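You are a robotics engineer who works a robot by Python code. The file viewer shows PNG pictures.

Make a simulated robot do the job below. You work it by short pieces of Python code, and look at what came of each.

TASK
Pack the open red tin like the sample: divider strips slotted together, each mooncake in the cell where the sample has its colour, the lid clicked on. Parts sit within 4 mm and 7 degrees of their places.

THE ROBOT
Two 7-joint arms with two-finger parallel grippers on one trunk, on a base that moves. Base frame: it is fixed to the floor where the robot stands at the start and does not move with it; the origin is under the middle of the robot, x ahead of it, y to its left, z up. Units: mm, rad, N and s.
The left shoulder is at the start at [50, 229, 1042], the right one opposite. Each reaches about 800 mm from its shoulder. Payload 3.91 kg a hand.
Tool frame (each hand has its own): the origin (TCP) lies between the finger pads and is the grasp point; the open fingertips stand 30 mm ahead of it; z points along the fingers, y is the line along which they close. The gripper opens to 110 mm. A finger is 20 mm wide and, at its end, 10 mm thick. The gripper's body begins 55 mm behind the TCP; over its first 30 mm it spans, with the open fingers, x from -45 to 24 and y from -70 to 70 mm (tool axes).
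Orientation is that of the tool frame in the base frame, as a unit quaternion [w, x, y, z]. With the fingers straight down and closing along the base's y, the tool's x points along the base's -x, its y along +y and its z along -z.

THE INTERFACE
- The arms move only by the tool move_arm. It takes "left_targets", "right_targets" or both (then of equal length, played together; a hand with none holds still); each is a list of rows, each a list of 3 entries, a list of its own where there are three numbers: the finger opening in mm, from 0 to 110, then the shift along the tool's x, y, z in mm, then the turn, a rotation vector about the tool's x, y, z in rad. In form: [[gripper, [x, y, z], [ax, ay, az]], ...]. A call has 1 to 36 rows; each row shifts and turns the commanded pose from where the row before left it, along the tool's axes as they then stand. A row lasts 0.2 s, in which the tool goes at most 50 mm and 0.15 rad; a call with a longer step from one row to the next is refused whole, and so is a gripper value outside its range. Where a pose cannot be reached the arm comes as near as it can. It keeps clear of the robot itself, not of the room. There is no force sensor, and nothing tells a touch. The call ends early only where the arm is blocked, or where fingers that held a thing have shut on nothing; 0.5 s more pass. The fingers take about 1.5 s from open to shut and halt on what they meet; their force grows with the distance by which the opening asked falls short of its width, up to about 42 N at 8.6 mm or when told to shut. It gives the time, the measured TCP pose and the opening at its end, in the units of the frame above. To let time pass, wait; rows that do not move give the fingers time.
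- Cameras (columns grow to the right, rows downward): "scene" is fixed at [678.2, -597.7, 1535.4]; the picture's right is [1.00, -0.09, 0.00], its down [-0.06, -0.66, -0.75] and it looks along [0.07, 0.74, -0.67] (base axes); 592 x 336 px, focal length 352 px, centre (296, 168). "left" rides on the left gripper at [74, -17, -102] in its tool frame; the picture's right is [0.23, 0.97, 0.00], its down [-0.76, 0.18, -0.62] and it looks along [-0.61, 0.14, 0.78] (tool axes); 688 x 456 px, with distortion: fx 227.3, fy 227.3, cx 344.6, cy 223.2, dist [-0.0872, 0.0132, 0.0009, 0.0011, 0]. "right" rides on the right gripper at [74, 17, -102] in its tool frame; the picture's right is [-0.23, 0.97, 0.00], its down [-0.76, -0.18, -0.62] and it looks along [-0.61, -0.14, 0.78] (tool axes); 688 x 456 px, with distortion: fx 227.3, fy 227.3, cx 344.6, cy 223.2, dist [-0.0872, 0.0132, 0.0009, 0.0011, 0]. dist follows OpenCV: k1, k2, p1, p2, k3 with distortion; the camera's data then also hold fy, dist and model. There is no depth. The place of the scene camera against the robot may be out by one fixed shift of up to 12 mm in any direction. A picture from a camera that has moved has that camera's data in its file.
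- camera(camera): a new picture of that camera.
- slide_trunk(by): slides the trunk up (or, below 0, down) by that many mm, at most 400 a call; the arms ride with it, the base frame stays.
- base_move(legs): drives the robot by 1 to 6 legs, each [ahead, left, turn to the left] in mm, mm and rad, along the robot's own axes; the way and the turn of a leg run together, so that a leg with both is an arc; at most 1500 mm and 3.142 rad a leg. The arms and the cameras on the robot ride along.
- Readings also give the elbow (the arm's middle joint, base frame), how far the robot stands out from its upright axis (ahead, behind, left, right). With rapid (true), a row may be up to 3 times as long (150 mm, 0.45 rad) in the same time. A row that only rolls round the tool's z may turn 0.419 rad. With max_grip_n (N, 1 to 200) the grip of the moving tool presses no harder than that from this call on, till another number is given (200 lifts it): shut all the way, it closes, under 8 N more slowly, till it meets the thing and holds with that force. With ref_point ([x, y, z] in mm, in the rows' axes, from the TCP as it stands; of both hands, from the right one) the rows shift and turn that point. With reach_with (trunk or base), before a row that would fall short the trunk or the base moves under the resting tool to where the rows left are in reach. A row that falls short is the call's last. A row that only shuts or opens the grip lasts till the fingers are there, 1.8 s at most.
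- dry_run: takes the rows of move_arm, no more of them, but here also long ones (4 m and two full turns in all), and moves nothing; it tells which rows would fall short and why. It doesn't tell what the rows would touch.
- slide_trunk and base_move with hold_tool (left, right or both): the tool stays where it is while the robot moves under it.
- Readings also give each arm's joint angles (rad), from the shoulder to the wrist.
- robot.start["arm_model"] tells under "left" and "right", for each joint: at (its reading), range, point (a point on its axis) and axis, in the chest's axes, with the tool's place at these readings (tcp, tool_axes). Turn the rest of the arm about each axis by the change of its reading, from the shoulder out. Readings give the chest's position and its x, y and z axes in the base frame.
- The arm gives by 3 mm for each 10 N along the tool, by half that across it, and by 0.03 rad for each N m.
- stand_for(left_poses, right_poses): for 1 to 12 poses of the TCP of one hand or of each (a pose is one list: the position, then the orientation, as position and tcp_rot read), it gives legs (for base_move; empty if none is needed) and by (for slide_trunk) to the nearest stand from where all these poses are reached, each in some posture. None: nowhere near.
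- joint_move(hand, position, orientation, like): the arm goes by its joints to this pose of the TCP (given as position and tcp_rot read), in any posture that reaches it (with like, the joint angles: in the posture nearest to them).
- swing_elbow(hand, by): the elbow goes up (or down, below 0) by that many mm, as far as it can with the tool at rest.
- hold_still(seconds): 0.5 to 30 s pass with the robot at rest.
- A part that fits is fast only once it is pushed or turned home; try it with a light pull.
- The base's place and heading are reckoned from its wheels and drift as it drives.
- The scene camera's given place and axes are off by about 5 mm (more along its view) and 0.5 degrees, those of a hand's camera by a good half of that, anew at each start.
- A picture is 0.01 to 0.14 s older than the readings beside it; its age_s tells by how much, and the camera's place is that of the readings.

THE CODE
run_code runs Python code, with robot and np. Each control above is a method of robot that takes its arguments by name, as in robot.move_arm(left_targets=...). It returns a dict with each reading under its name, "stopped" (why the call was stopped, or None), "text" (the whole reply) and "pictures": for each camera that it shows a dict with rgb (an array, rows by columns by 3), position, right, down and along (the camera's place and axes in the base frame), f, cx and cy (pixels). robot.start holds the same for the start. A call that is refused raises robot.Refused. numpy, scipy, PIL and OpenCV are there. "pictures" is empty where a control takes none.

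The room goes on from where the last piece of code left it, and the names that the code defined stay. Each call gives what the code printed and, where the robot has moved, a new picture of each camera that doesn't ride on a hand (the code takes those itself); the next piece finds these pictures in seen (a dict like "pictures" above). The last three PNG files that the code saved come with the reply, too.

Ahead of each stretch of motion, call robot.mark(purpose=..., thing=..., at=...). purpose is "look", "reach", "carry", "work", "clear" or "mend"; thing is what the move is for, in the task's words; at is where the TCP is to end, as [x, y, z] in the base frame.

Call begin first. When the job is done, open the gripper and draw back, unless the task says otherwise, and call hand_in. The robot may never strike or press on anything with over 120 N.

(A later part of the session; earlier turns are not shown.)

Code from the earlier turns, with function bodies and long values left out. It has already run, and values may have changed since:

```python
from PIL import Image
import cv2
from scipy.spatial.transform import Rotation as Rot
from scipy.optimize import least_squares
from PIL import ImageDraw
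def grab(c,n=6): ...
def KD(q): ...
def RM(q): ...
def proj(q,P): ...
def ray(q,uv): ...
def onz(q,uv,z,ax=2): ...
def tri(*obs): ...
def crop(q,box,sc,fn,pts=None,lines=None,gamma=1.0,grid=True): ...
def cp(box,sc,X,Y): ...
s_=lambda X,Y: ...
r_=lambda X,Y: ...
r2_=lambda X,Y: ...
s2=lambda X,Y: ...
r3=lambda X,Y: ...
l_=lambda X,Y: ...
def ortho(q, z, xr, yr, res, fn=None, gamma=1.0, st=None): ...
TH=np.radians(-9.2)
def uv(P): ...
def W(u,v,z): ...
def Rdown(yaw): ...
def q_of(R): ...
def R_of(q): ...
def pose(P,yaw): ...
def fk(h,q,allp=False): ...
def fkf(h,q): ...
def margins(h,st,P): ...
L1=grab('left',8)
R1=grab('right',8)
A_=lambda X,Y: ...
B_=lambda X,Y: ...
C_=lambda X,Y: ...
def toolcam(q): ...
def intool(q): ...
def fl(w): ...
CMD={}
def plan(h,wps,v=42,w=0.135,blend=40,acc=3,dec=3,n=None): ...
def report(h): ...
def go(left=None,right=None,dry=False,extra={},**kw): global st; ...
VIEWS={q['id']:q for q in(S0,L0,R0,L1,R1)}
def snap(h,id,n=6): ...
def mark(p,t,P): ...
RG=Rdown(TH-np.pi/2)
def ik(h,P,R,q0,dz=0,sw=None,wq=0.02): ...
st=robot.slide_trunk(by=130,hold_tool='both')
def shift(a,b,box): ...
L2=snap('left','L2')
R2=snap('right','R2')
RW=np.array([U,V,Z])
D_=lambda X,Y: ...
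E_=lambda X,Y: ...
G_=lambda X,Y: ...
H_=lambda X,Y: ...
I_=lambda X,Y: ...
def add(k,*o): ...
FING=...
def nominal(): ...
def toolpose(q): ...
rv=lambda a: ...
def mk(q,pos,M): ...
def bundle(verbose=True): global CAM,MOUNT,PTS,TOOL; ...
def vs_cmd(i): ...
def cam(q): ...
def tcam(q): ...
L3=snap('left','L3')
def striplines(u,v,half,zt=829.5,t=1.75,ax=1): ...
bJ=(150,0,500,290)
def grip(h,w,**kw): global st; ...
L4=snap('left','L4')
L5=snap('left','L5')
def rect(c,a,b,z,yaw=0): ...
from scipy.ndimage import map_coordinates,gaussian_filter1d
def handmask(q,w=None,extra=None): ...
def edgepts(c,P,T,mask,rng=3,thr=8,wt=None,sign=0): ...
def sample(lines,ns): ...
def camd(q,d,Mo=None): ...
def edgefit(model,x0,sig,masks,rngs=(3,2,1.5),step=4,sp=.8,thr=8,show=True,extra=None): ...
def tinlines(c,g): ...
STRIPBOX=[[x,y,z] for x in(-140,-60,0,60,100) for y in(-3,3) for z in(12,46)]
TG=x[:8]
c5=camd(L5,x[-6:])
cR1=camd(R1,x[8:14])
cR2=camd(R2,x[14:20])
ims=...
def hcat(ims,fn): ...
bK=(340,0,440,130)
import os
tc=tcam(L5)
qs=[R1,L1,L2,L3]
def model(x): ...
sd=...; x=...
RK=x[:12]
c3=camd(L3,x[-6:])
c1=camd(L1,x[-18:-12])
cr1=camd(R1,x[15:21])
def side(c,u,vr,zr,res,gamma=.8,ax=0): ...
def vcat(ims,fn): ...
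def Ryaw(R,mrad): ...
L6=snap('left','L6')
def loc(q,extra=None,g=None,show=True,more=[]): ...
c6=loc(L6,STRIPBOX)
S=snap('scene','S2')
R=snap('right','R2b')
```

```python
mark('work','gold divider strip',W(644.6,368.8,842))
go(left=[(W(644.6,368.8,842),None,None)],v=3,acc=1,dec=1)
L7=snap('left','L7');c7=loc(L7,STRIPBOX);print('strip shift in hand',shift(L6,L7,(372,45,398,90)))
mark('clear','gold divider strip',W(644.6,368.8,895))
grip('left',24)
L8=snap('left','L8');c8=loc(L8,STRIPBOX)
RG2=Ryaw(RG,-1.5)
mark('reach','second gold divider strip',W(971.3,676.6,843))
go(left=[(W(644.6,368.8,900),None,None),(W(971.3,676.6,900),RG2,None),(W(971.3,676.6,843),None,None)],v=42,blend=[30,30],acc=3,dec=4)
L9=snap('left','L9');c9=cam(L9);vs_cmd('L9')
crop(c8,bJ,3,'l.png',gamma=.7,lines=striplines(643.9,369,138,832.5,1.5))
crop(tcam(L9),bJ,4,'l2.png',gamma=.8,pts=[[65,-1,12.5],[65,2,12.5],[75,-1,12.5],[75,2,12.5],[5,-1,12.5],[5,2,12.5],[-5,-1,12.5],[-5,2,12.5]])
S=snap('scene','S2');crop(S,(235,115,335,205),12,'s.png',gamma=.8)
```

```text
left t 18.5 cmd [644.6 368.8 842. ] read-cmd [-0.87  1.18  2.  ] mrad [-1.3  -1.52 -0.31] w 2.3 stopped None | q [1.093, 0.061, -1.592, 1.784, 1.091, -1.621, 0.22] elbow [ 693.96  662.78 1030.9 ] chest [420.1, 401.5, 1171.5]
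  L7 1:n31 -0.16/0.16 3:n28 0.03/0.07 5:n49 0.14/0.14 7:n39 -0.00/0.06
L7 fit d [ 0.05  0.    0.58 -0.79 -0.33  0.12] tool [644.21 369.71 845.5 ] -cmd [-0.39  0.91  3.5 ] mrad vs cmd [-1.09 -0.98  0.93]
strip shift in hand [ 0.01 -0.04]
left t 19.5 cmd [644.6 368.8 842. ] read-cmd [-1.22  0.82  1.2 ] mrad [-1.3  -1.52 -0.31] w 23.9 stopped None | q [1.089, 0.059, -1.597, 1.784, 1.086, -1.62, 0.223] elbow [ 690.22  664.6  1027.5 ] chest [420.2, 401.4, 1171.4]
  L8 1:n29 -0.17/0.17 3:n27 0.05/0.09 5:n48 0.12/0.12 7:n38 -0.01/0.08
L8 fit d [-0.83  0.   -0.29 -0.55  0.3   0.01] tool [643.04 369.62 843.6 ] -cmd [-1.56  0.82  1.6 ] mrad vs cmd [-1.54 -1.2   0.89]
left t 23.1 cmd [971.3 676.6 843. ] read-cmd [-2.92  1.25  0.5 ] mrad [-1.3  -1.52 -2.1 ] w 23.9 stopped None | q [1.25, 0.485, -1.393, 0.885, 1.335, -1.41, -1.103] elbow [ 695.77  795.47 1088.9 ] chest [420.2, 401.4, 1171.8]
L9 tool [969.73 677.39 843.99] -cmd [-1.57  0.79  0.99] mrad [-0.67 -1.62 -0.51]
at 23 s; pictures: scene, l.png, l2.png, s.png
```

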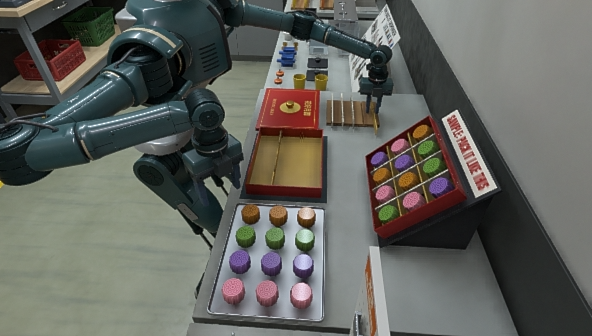

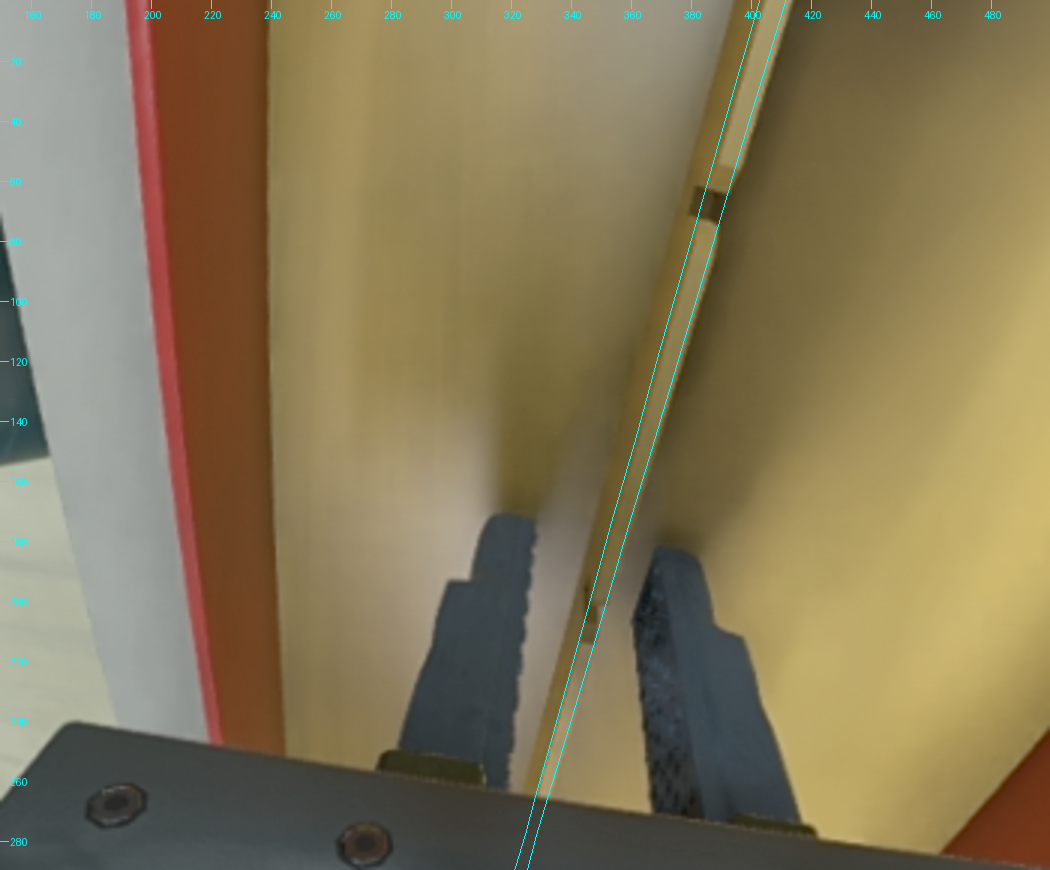

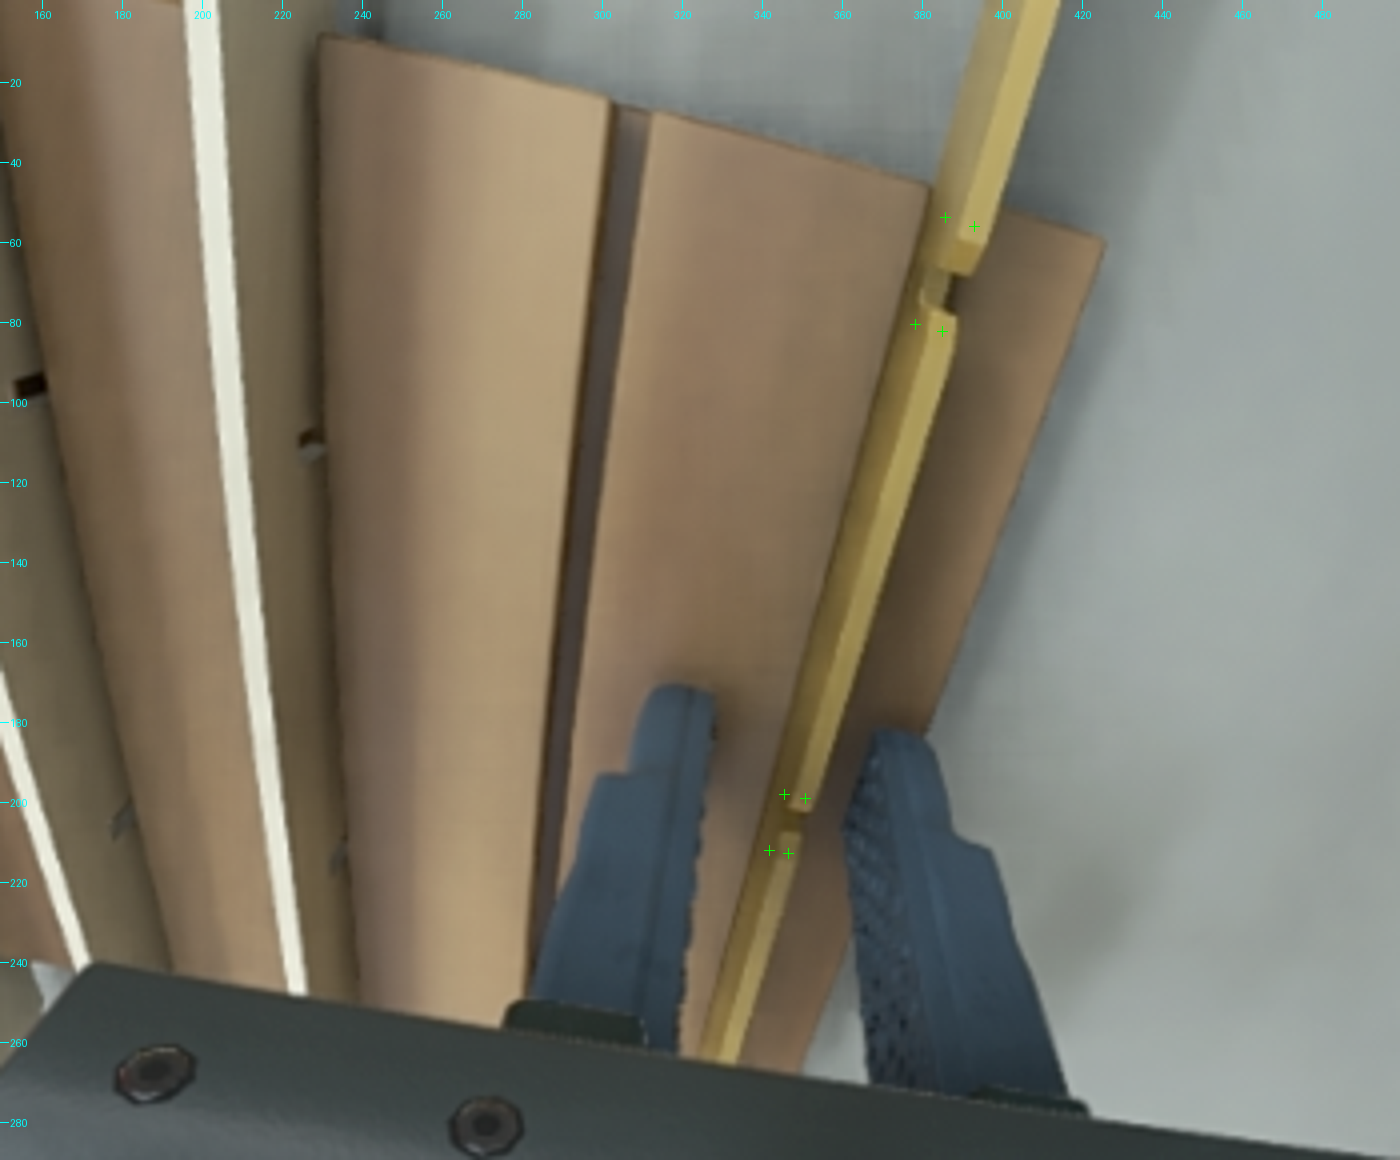

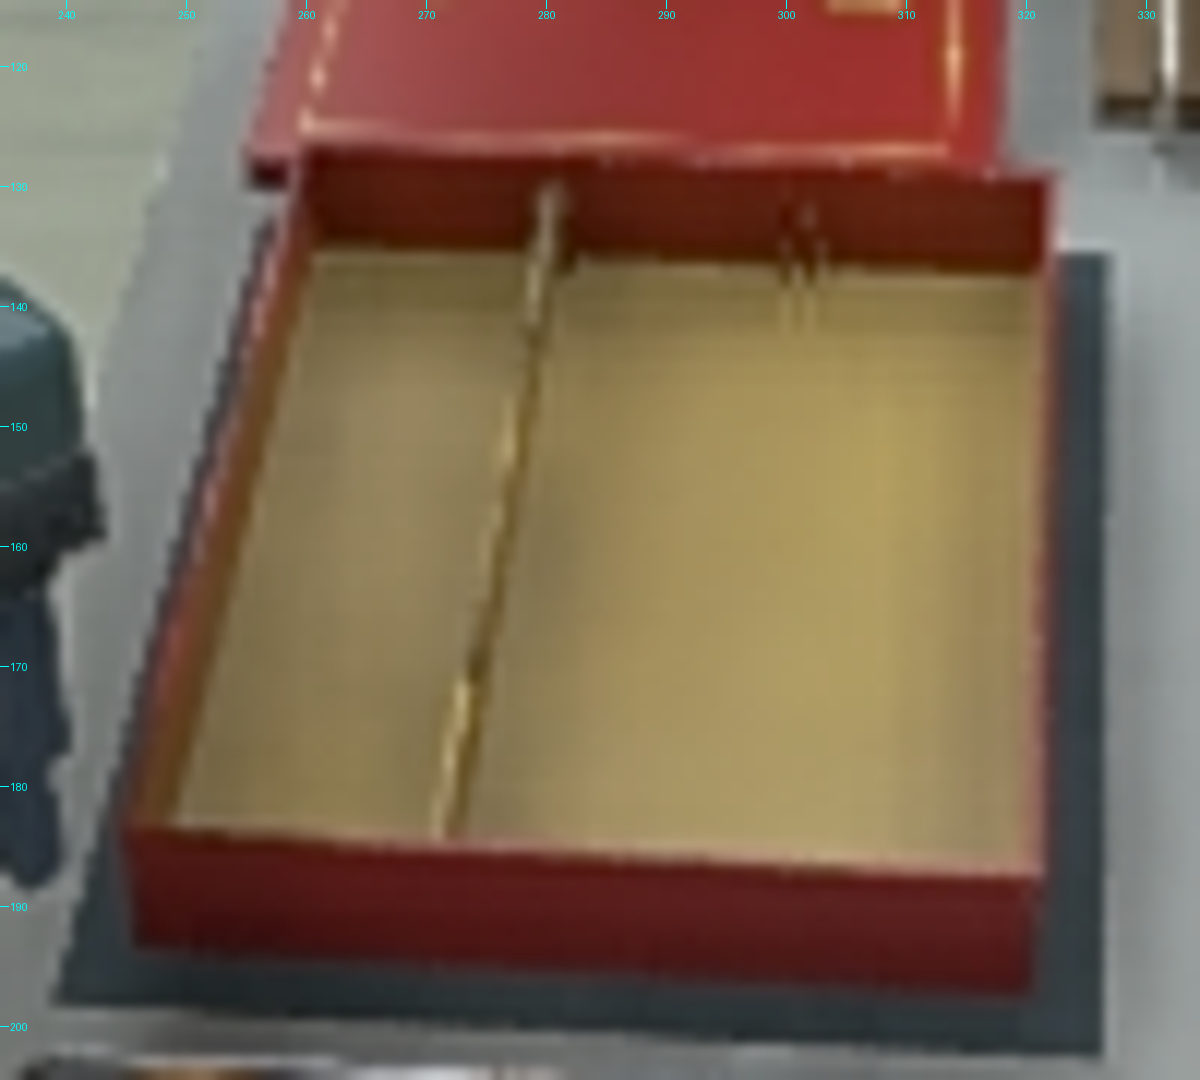

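```python
def gripat(h,P,w,**kw):
    global st
    d=CMD[h][1].inv().apply(P-CMD[h][0])
    st=robot.move_arm(**{h+'_targets':[[w,[float(a) for a in d],[0,0,0]],[w,[0,0,0],[0,0,0]]]},**kw);CMD[h][0]=np.array(P,float);CMD[h][2]=w;report(h)
gripat('left',W(972.6,676.2,843.3),0)
L10=snap('left','L10');cam(L10);vs_cmd('L10')
assert 0.3<st['left_width']<6
mark('carry','second gold divider strip',W(714,369,844))
go(left=[(W(972.6,676.2,915),None,None),(W(714.2,369.0,915),Ryaw(RG,-3),None),(W(714.2,369.0,888),None,None)],v=38,blend=[45,20],acc=4,dec=5)
L11=snap('left','L11');c11=loc(L11,STRIPBOX)
print('strip shift in hand',shift(L10,L11,(372,45,398,90)),shift(L5,L11,(372,45,398,90)))
crop(tcam(L11),(320,0,440,210),6,'l.png',gamma=.7,pts=[[65,-1,12.5],[65,2,12.5],[75,-1,12.5],[75,2,12.5]])
crop(c11,(0,0,688,456),2,'l2.png',lines=tinlines(c11,TG),pts=[[644.3,369.3+d,832.5] for d in(-75,-65,-5,5,65,75)])
```

```text
left t 23.6 cmd [972.6 676.2 843.3] read-cmd [-2.03  1.29  1.3 ] mrad [-1.3  -1.52 -0.81] w 2.4 stopped None | q [1.251, 0.473, -1.391, 0.866, 1.333, -1.41, -1.11] elbow [ 699.27  792.6  1087.4 ] chest [420.2, 401.4, 1171.7]
L10 tool [971.31 677.21 845.06] -cmd [-1.29  1.01  1.76] mrad [-1.27 -1.45 -0.6 ]
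left t 27.4 cmd [714.2 369.  888. ] read-cmd [-1.51 -0.11  0.1 ] mrad [-1.3  -1.52  0.69] w 2.4 stopped None | q [1.204, 0.073, -1.489, 1.644, 1.206, -1.646, 0.045] elbow [ 706.99  668.64 1063.5 ] chest [420.2, 401.4, 1171.8]
  L11 1:n47 0.02/0.07 3:n39 0.03/0.05 5:n47 0.02/0.05 7:n49 -0.01/0.05
L11 fit d [-0.04 -0.    0.23 -0.68  0.02  0.22] tool [712.78 368.47 888.73] -cmd [-1.42 -0.53  0.73] mrad vs cmd [-1.69 -1.56  1.65]
strip shift in hand [-0.7  -0.29] [-0.1   1.79]
at 27 s; pictures: scene, l.png, l2.png
```

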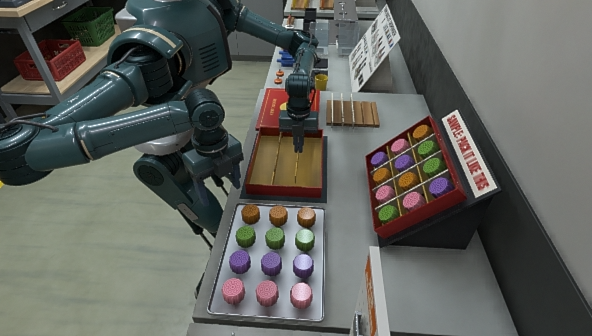

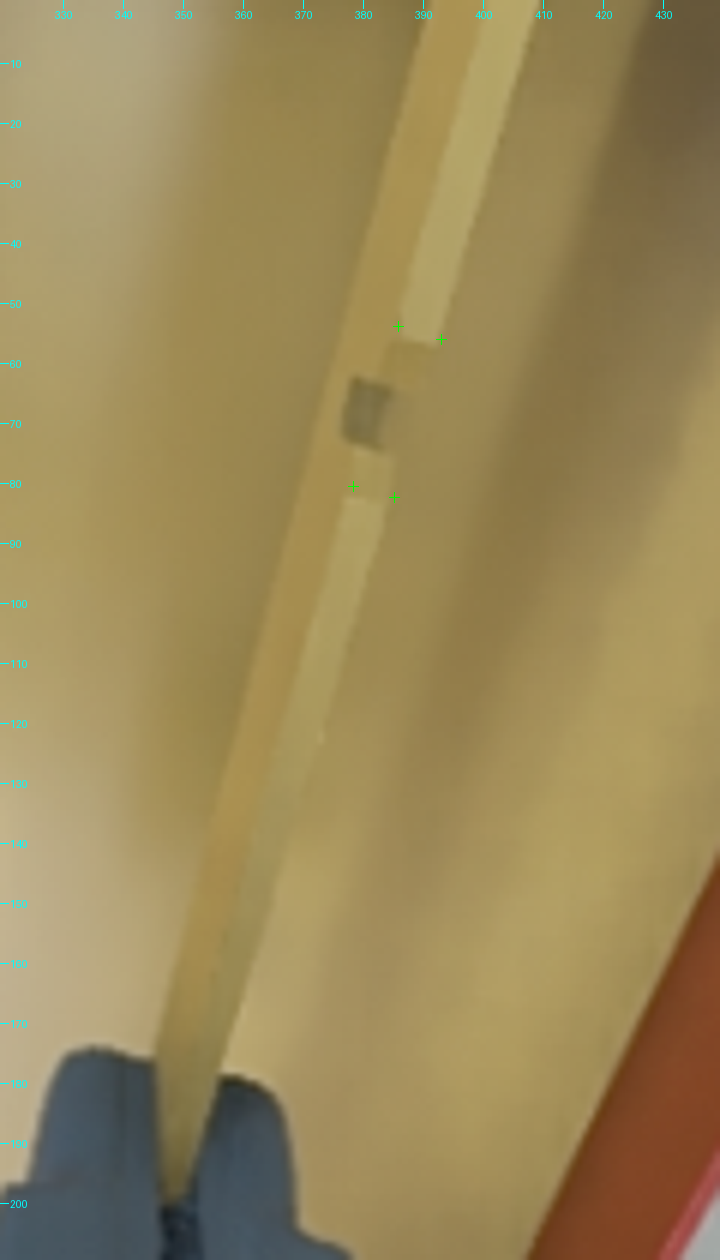

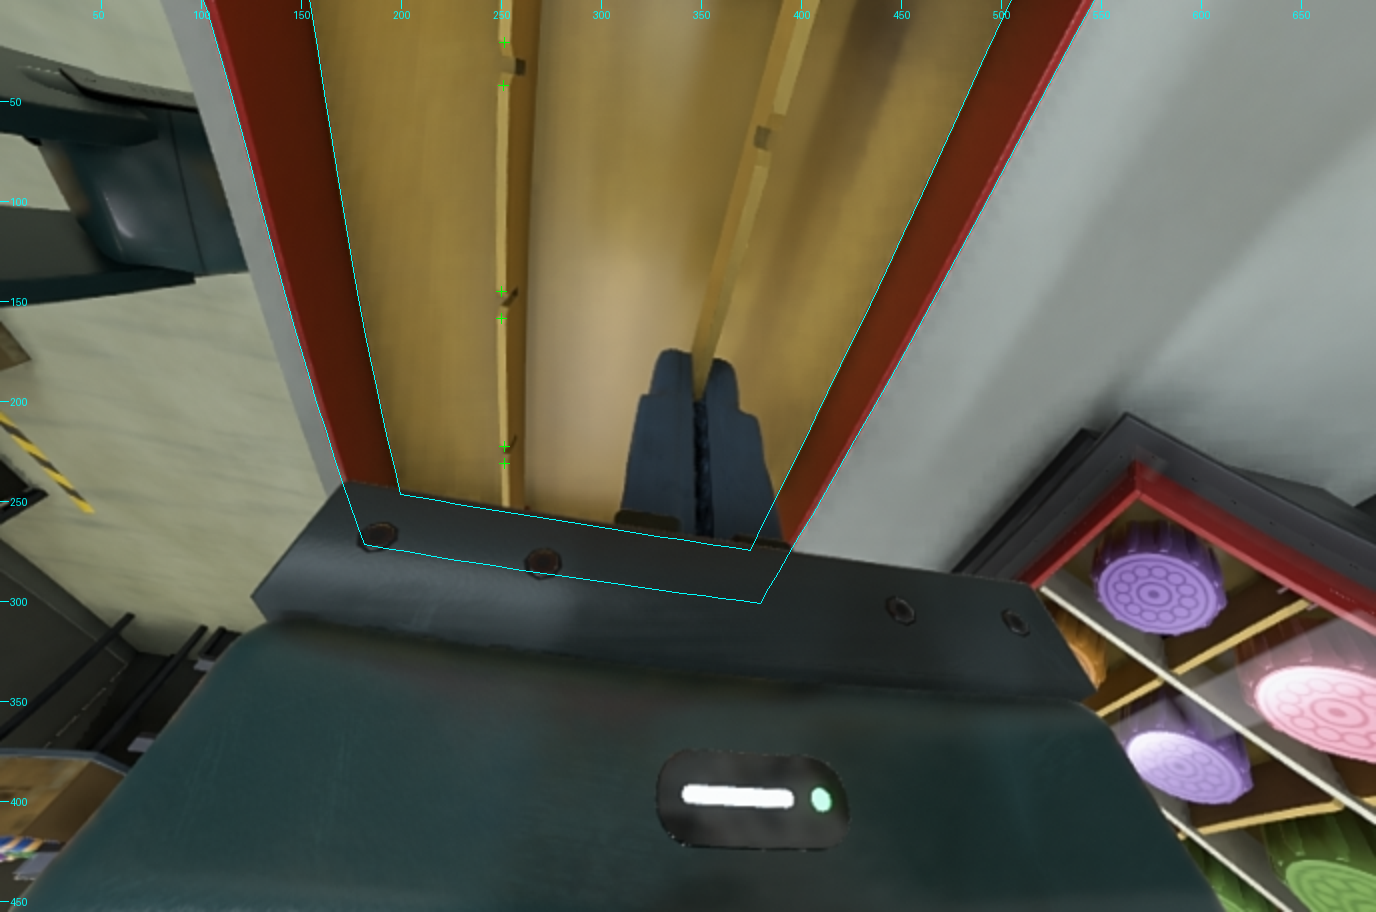

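```python
go(left=[(W(714.4,369.7,883),Ryaw(RG,-4.5),None),(W(714.4,369.5,842),None,None)],v=9,blend=3,acc=2,dec=3)
L12=snap('left','L12');c12=loc(L12,STRIPBOX);print('strip shift in hand',shift(L11,L12,(372,45,398,90)))
crop(c12,(100,0,600,290),3,'l2.png',lines=tinlines(c12,TG),pts=[[u,369.1+d,832.5] for u in(644.3,713.9) for d in(-75,-65,-5,5,65,75)],gamma=.8)
R=snap('right','R2b');crop(R,(460,0,688,130),6,'r.png',gamma=.8)
```

```text
left t 29.0 cmd [714.4 369.5 842. ] read-cmd [-1.02 -0.5   2.4 ] mrad [ 0.22 -2.82  5.02] w 2.4 stopped None | q [1.138, 0.075, -1.545, 1.59, 1.136, -1.573, 0.014] elbow [ 698.35  673.82 1044.5 ] chest [419.9, 401.7, 1171.9]
  L12 1:n36 -0.00/0.07 3:n29 -0.00/0.09 5:n44 0.09/0.09 7:n37 0.13/0.13
L12 fit d [ 0.03 -0.    0.5  -0.95  0.1  -0.59] tool [713.37 369.24 845.49] -cmd [-1.03 -0.26  3.49] mrad vs cmd [-1.21 -3.    3.72]
strip shift in hand [-0.19  0.12]
at 29 s; pictures: scene, l2.png, r.png
```

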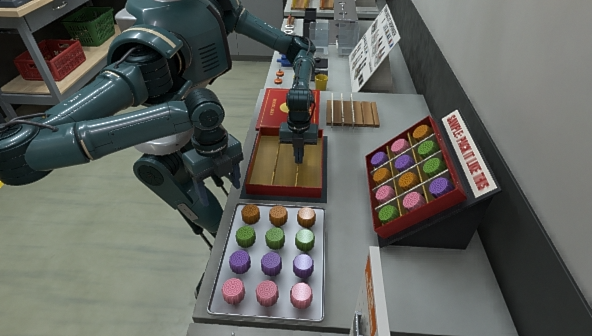

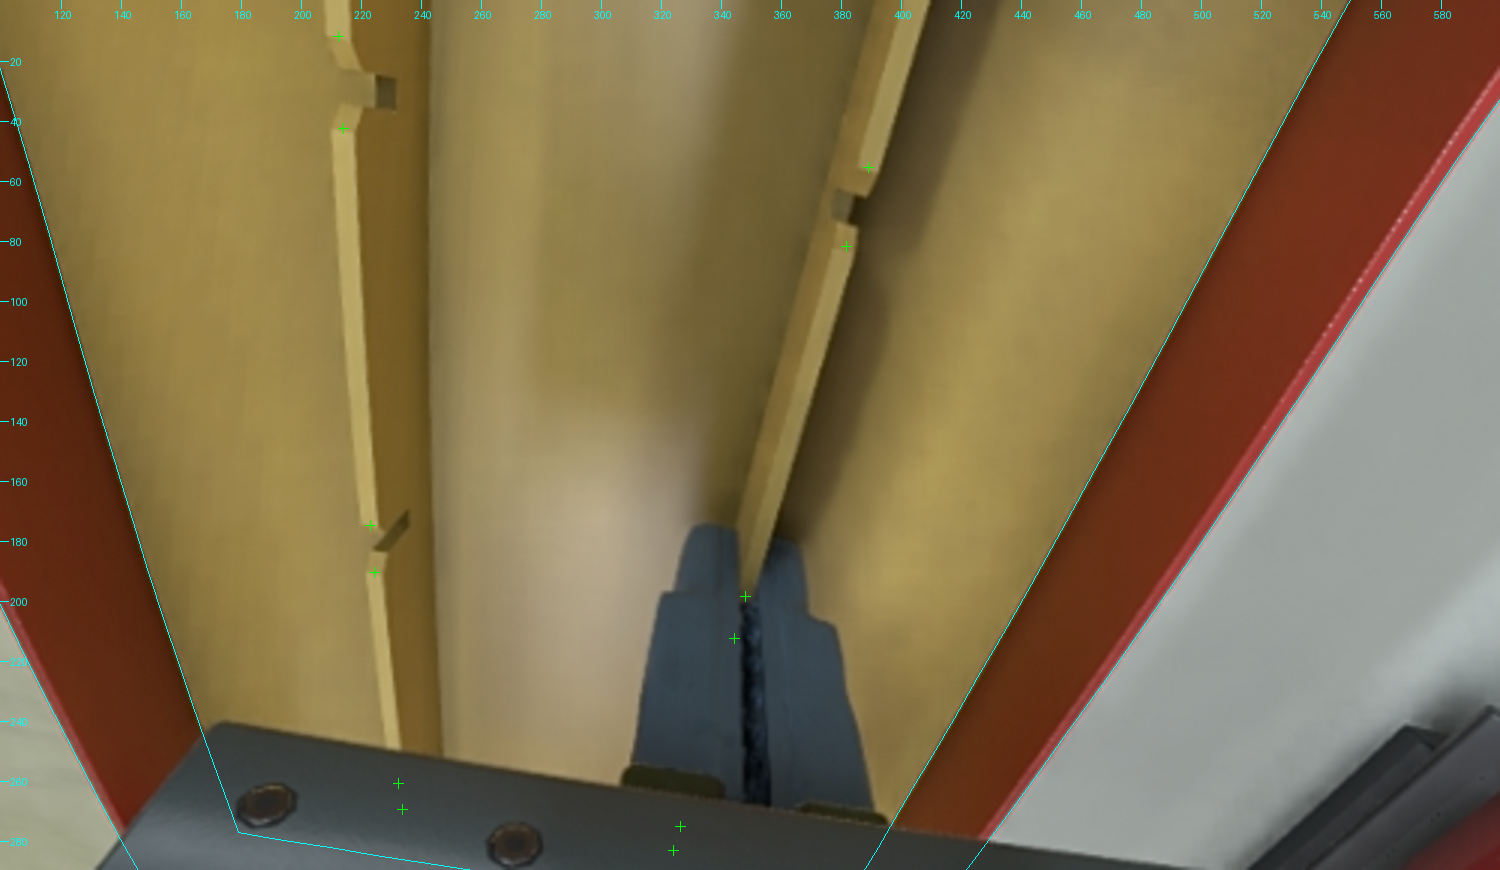

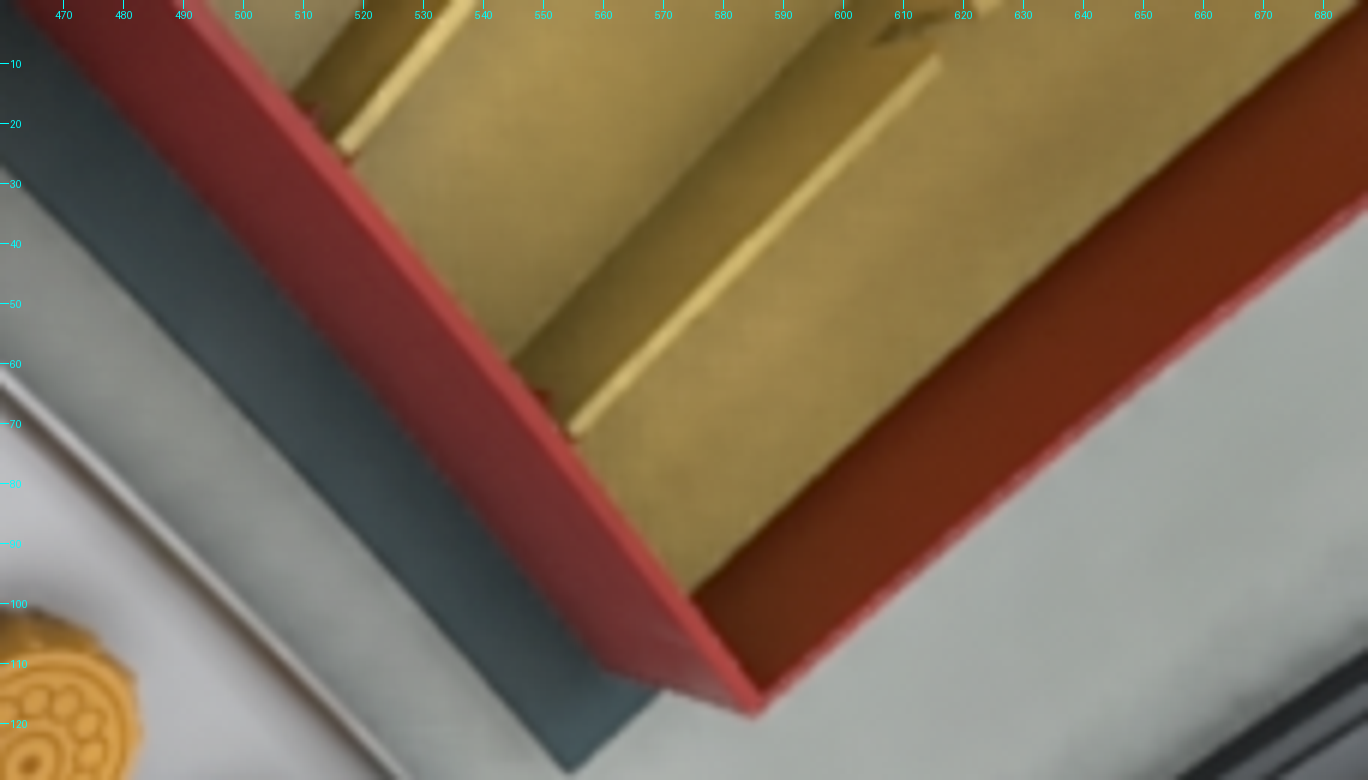

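```python
mark('clear','second gold divider strip',W(714.4,369.5,895))
grip('left',24)
RG2=Ryaw(RG,-2)
mark('reach','white divider strip',W(820.3,676.5,843))
go(left=[(W(714.4,369.5,900),None,None),(W(820.3,676.5,900),RG2,None),(W(820.3,676.5,843.5),None,None)],v=42,blend=[30,30],acc=3,dec=4)
L13=snap('left','L13');c13=cam(L13);vs_cmd('L13')
def inhand(q,fn):
    t=tcam(q)
    crop(t,bJ,4,fn,gamma=.8,lines=[([-60,y,12.5],[95,y,12.5]) for y in(-1,2)],pts=[[x,-1,26.5] for x in(33,37)]+[[79.5,y,35] for y in(-20,20,40)])
inhand(L13,'l.png')
RWH=Ryaw(Rdown(TH),-4)
go(left=[(W(820.3,676.5,915),None,0),(W(679,299,915),RWH,None),(W(679,299,842),None,None)],v=38,blend=[45,20],dry=True)
```

```text
left t 29.8 cmd [714.4 369.5 842. ] read-cmd [-1.17 -0.22  0.1 ] mrad [ 0.22 -2.82 -3.44] w 24.2 stopped None | q [1.134, 0.073, -1.55, 1.587, 1.133, -1.566, 0.005] elbow [ 697.84  669.48 1040.6 ] chest [420.2, 401.4, 1171.7]
left t 32.8 cmd [820.3 676.5 843.5] read-cmd [-1.57  0.91 -0.6 ] mrad [-1.07 -4.34 -0.31] w 24.1 stopped None | q [1.126, 0.894, -1.421, 1.738, 1.262, -1.417, -0.648] elbow [ 625.49  900.39 1085.1 ] chest [419.8, 401.4, 1171.6]
L13 tool [818.88 676.96 843.58] -cmd [-1.42  0.46  0.08] mrad [-1.25 -4.22 -0.1 ]
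17 rows every row is in reach
at 33 s; pictures: scene, l.png
```

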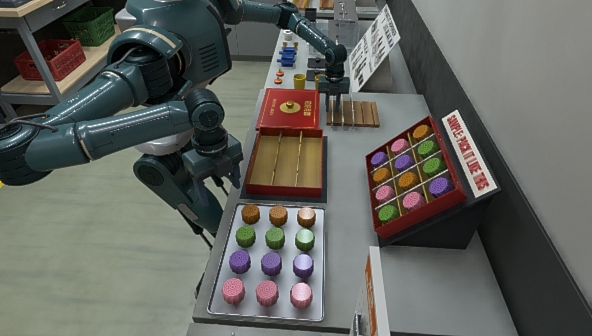

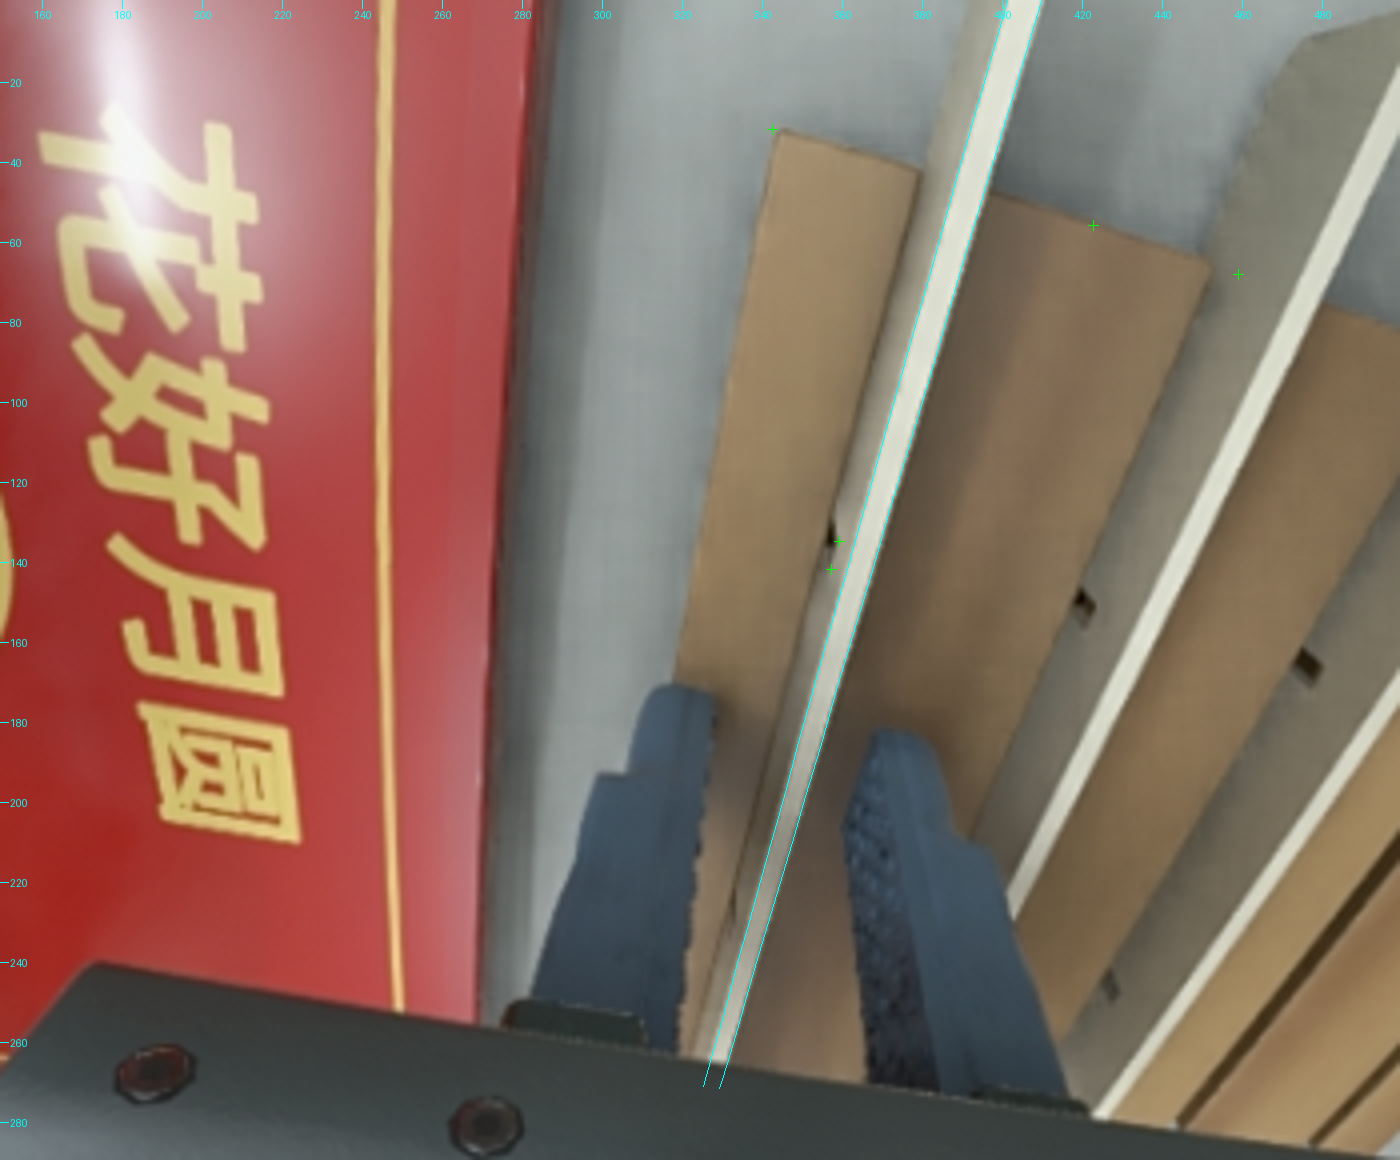

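```python
grip('left',0)
L14=snap('left','L14');cam(L14);vs_cmd('L14')
assert 0.3<st['left_width']<6
mark('carry','white divider strip',W(679,299,843))
go(left=[(W(820.3,676.5,915),None,None),(W(679.7,298.8,915),RWH,None),(W(679.7,298.8,887),None,None)],v=38,blend=[40,20],acc=4,dec=5)
L15=snap('left','L15');c15=loc(L15,STRIPBOX)
print('strip shift in hand',shift(L14,L15,(352,120,378,150)))
SLOTS=[[u,369.05+d+e,832.5] for u in(644.3,713.9) for d in(-70,0,70) for e in(-5,5)]
crop(c15,(0,0,688,456),2,'l2.png',lines=tinlines(c15,TG),pts=SLOTS)
inhand(L15,'l.png')
R=snap('right','R2b');crop(R,(460,0,688,130),6,'r.png',gamma=.8)
```

```text
left t 33.6 cmd [820.3 676.5 843.5] read-cmd [-1.57  0.91 -0.7 ] mrad [0.   0.   1.22] w 2.0 stopped None | q [1.126, 0.89, -1.421, 1.737, 1.264, -1.421, -0.648] elbow [ 626.11  901.6  1087.8 ] chest [418.4, 402.7, 1172.3]
L14 tool [818.96 677.18 843.8 ] -cmd [-1.34  0.68  0.3 ] mrad [-0.01 -0.04  0.33]
left t 37.6 cmd [679.7 298.8 887. ] read-cmd [-1.38  0.2   0.5 ] mrad [ 1.84  2.15 -9.69] w 2.0 stopped None | q [1.115, -0.166, -1.436, 1.473, 1.1, -1.723, 1.637] elbow [ 684.97  599.43 1040.2 ] chest [418.9, 402.7, 1171.9]
  L15 0:n40 -0.11/0.12 2:n42 -0.02/0.25 3:n38 0.08/0.10 4:n1 1.28/1.28 5:n38 0.77/0.77 6:n44 -0.15/0.16 7:n29 0.02/0.04
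L15 fit d [-0.9   0.15 -0.96 -1.62 -2.17  2.  ] tool [677.21 298.95 886.83] -cmd [-2.49  0.15 -0.17] mrad vs cmd [ 0.19 -0.12 -6.38]
strip shift in hand [-0.86  3.18]
at 38 s; pictures: scene, l2.png, l.png, r.png
```

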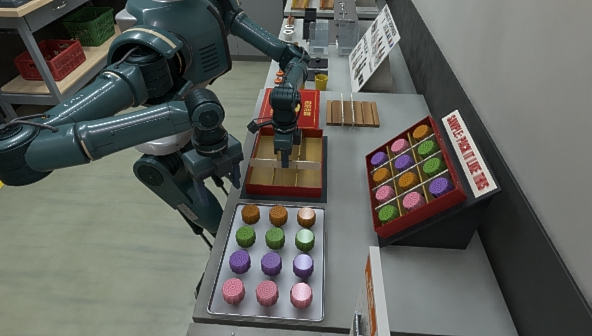

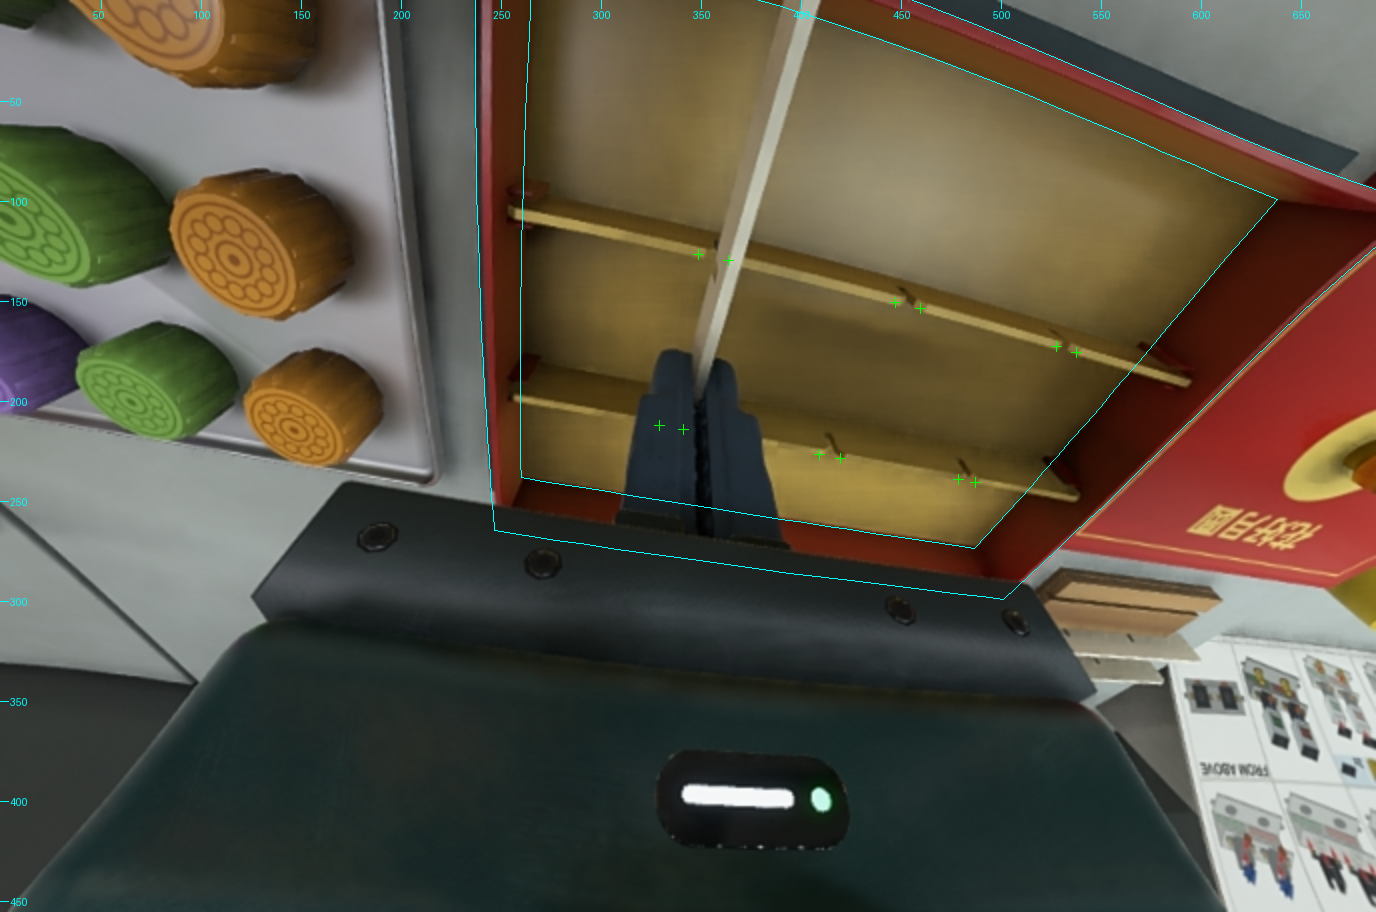

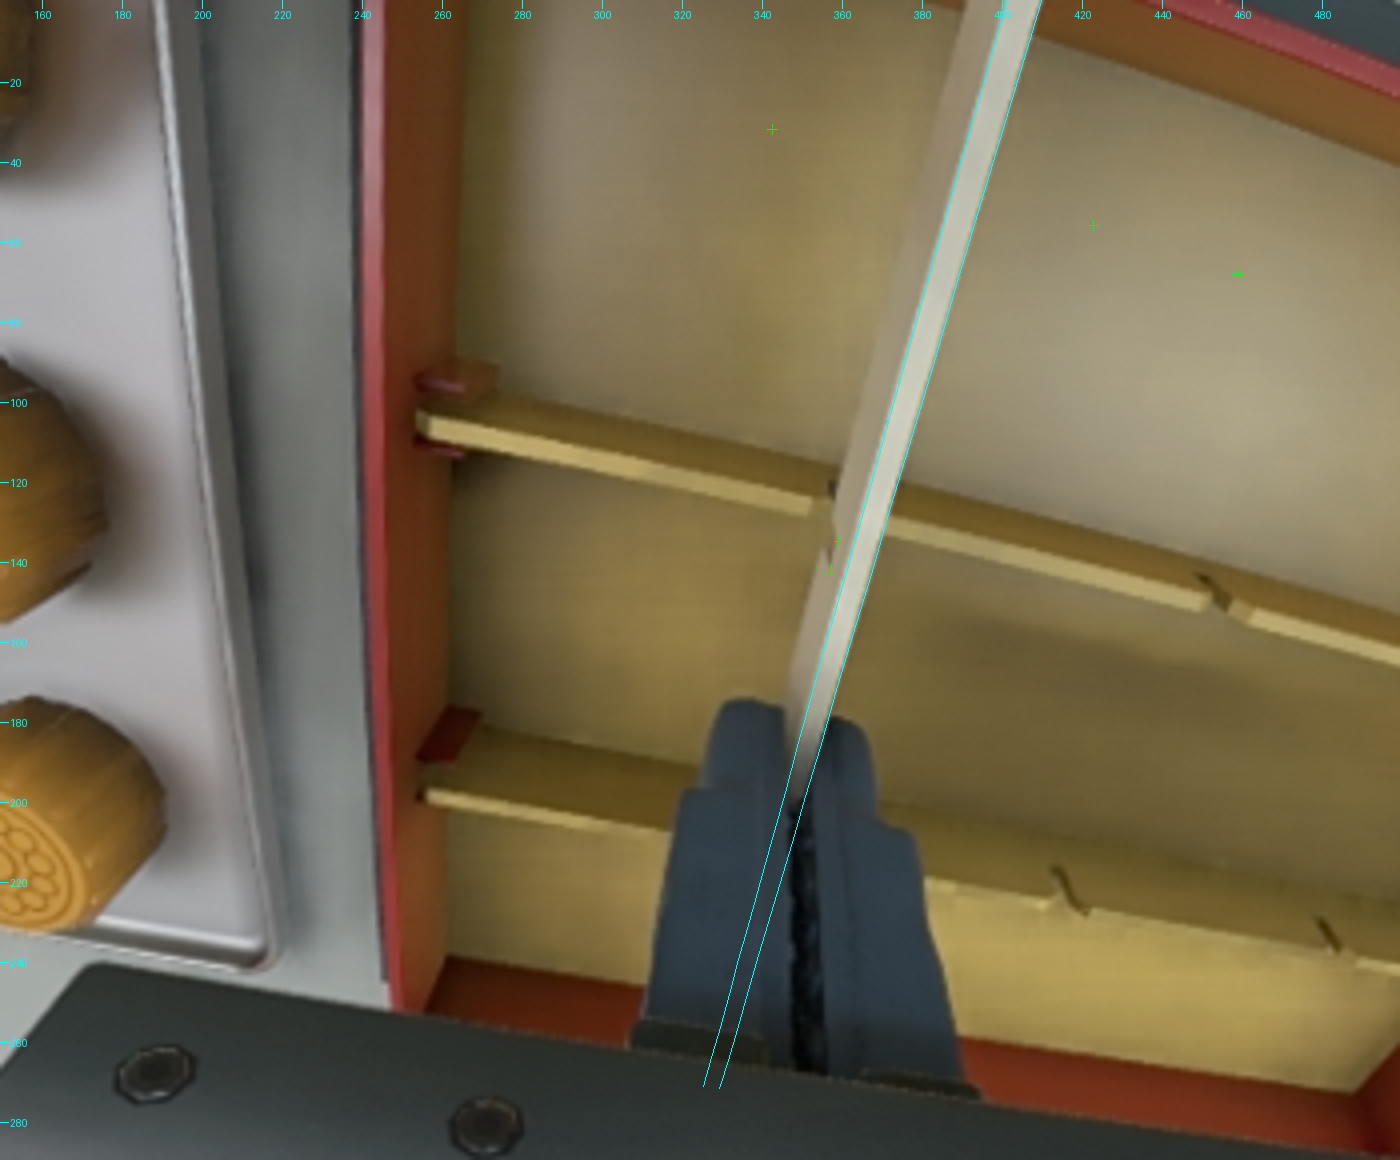

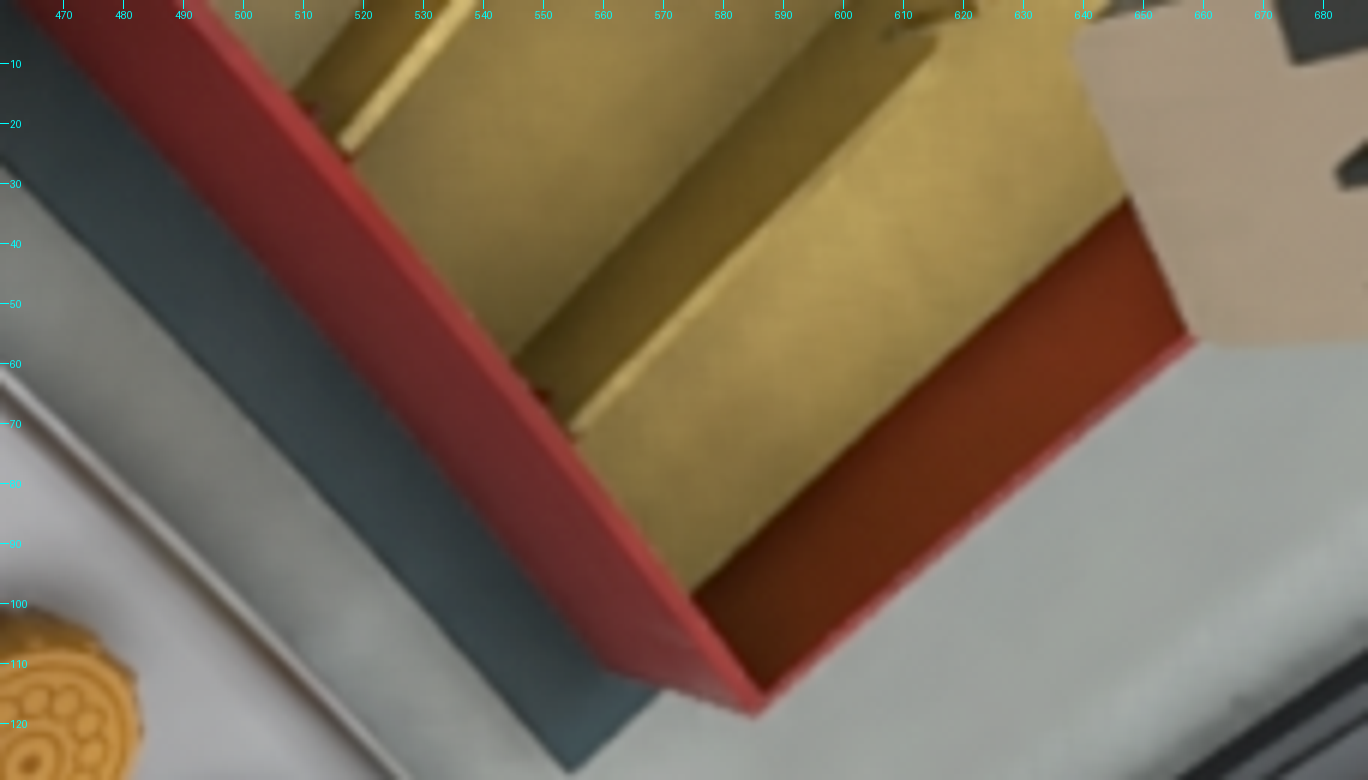

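```python
def goldlines(g,us,zt,t=1.5):
    L=[];Rz=rv([0,0,g[2]/1000])
    for u in us:
        for s in(1,-1):
            for a,b in[(-128,-78),(-62,-8),(8,62),(78,128)]:
                L.append(tuple(np.array([g[0],g[1],zt])+Rz@[u+s*t,e,0] for e in(a,b)))
    return L
qs=[R1,R2,L1,L5,L6,L11,L12,L15]
skip={'R1':[2],'L15':[0,2],'L5':[3],'L6':[],'L1':[2]}
def model(x):
    Mo=dict(MOUNT);Mo['left']=(MOUNT['left'][0]+x[8:11],MOUNT['left'][1]@rv(x[11:14]/1000));out=[]
    for j,q in enumerate(qs):
        c=camd(q,x[17+6*j:23+6*j],Mo);L=[l for k,l in enumerate(tinlines(c,x[:8])) if k not in skip.get(q['id'],[])]
        if q is L15:L+=goldlines(x,x[14:16],x[16])
        if q is L11 or q is L12:L+=goldlines(x,x[14:15],x[16])
        out.append((c,L))
    return out
def extra(x):
    t=mk(L1,MOUNT['left'][0]+x[8:11],MOUNT['left'][1]@rv(x[11:14]/1000))
    return np.array([proj(t,[sx*9.52,sy*w/2,29.91])[0]-p for h,w,sx,sy,p in FING if h=='left']).ravel()/.5
x,sd=edgefit(model,list(TG)+[0]*6+[-34.6,35,832.5]+[0]*6*len(qs),[3,3,10,2,2,2,1,3]+[.3,.3,.5,1.2,1.6,1.2]+[1,1,1]+[.45,.45,.45,1,1,1]*len(qs),[handmask(q,extra=STRIPBOX if j>2 else None) for j,q in enumerate(qs)],extra=extra,step=6,thr=6,rngs=(2,1.5,1.25))
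print(x[:17]);print(sd[:17]);print(x[17:].reshape(-1,6))
XF=x.copy();c15=model(x)[-1][0];print(c15['tool'][0],Rot.from_matrix(c15['tool'][1]@(RW@Rdown(TH).as_matrix()).T).as_rotvec()*1000)
bK=(335,100,385,165)
ims=[]
for q in(L13,L14,L15):
    crop(tcam(q),bK,10,'l.png',gamma=.8,pts=[[x_,-1,26.] for x_ in(33,37)]);ims.append(Image.open('l.png').copy())
hcat(ims,'l.png')
ortho(c15,x[16],(625,735),(220,460),.15,'l2.png',gamma=.8)
```

```text
R1 0:n21 -0.07/0.07 1:n45 -0.08/0.08 3:n30 0.08/0.08 4:n46 0.08/0.08 5:n19 0.08/0.09
  R2 0:n29 -0.03/0.06 1:n15 0.08/0.08 4:n17 -0.12/0.12
  L1 1:n16 -0.01/0.06 4:n15 -0.11/0.11
  L5 1:n36 0.08/0.12 4:n43 -0.01/0.04 6:n34 -0.05/0.08
  L6 1:n20 -0.09/0.09 3:n19 0.06/0.08 5:n33 0.04/0.05 7:n25 -0.04/0.09
  L11 1:n31 0.02/0.07 3:n26 0.02/0.03 5:n31 0.01/0.05 7:n32 -0.07/0.07 8:n2 -0.24/0.24 9:n9 -0.18/0.18 10:n9 -0.06/0.06 11:n1 -0.03/0.03 12:n2 -0.15/0.15 13:n8 0.04/0.10 14:n9 0.13/0.13 15:n1 0.27/0.27
  L12 1:n24 0.02/0.05 3:n20 0.09/0.12 5:n29 0.02/0.03 7:n24 0.08/0.08 9:n6 -0.25/0.25 10:n9 -0.04/0.07 13:n6 -0.02/0.02 14:n9 0.24/0.24
  L15 1:n25 0.09/0.18 2:n3 0.45/0.45 3:n25 -0.05/0.06 4:n29 -0.04/0.10 5:n22 0.02/0.10 6:n8 -0.29/0.29 7:n8 -0.18/0.18 8:n9 0.01/0.03 9:n8 -0.01/0.03 10:n8 0.00/0.06 11:n7 0.15/0.15 12:n9 0.12/0.12 13:n8 0.28/0.28 14:n5 -0.18/0.18 16:n2 -0.18/0.18 17:n8 -0.08/0.08 18:n5 0.02/0.02 19:n3 0.04/0.04 20:n8 0.06/0.10 21:n8 0.12/0.12
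[679.22 369.96  -3.07 107.7  142.78 840.18   2.94 804.69   0.13   0.01   0.05   0.6    1.14   0.07 -34.69  34.66 832.53]
[0.22 0.4  0.87 0.26 0.29 0.42 0.12 0.49 0.17 0.16 0.24 0.82 0.72 0.78 0.13 0.22 0.47]
[[-0.09  0.2   0.08  0.39 -0.01 -0.31]
 [-0.09  0.34  0.09  0.26  0.12  0.33]
 [-0.26  0.   -0.14  0.35  0.37 -0.66]
 [ 0.81 -0.   -0.06 -0.51 -0.47  0.51]
 [-0.31  0.    0.11  0.22  0.05  0.04]
 [ 0.08 -0.   -0.02 -0.17 -0.21  0.07]
 [ 0.2  -0.    0.27 -0.41  0.06 -0.56]
 [-0.35 -0.56 -0.33 -0.23 -0.08  0.27]]
[677.76 298.24 887.45] [  1.57   1.98 -12.12]
at 38 s; pictures: l.png, l2.png
```

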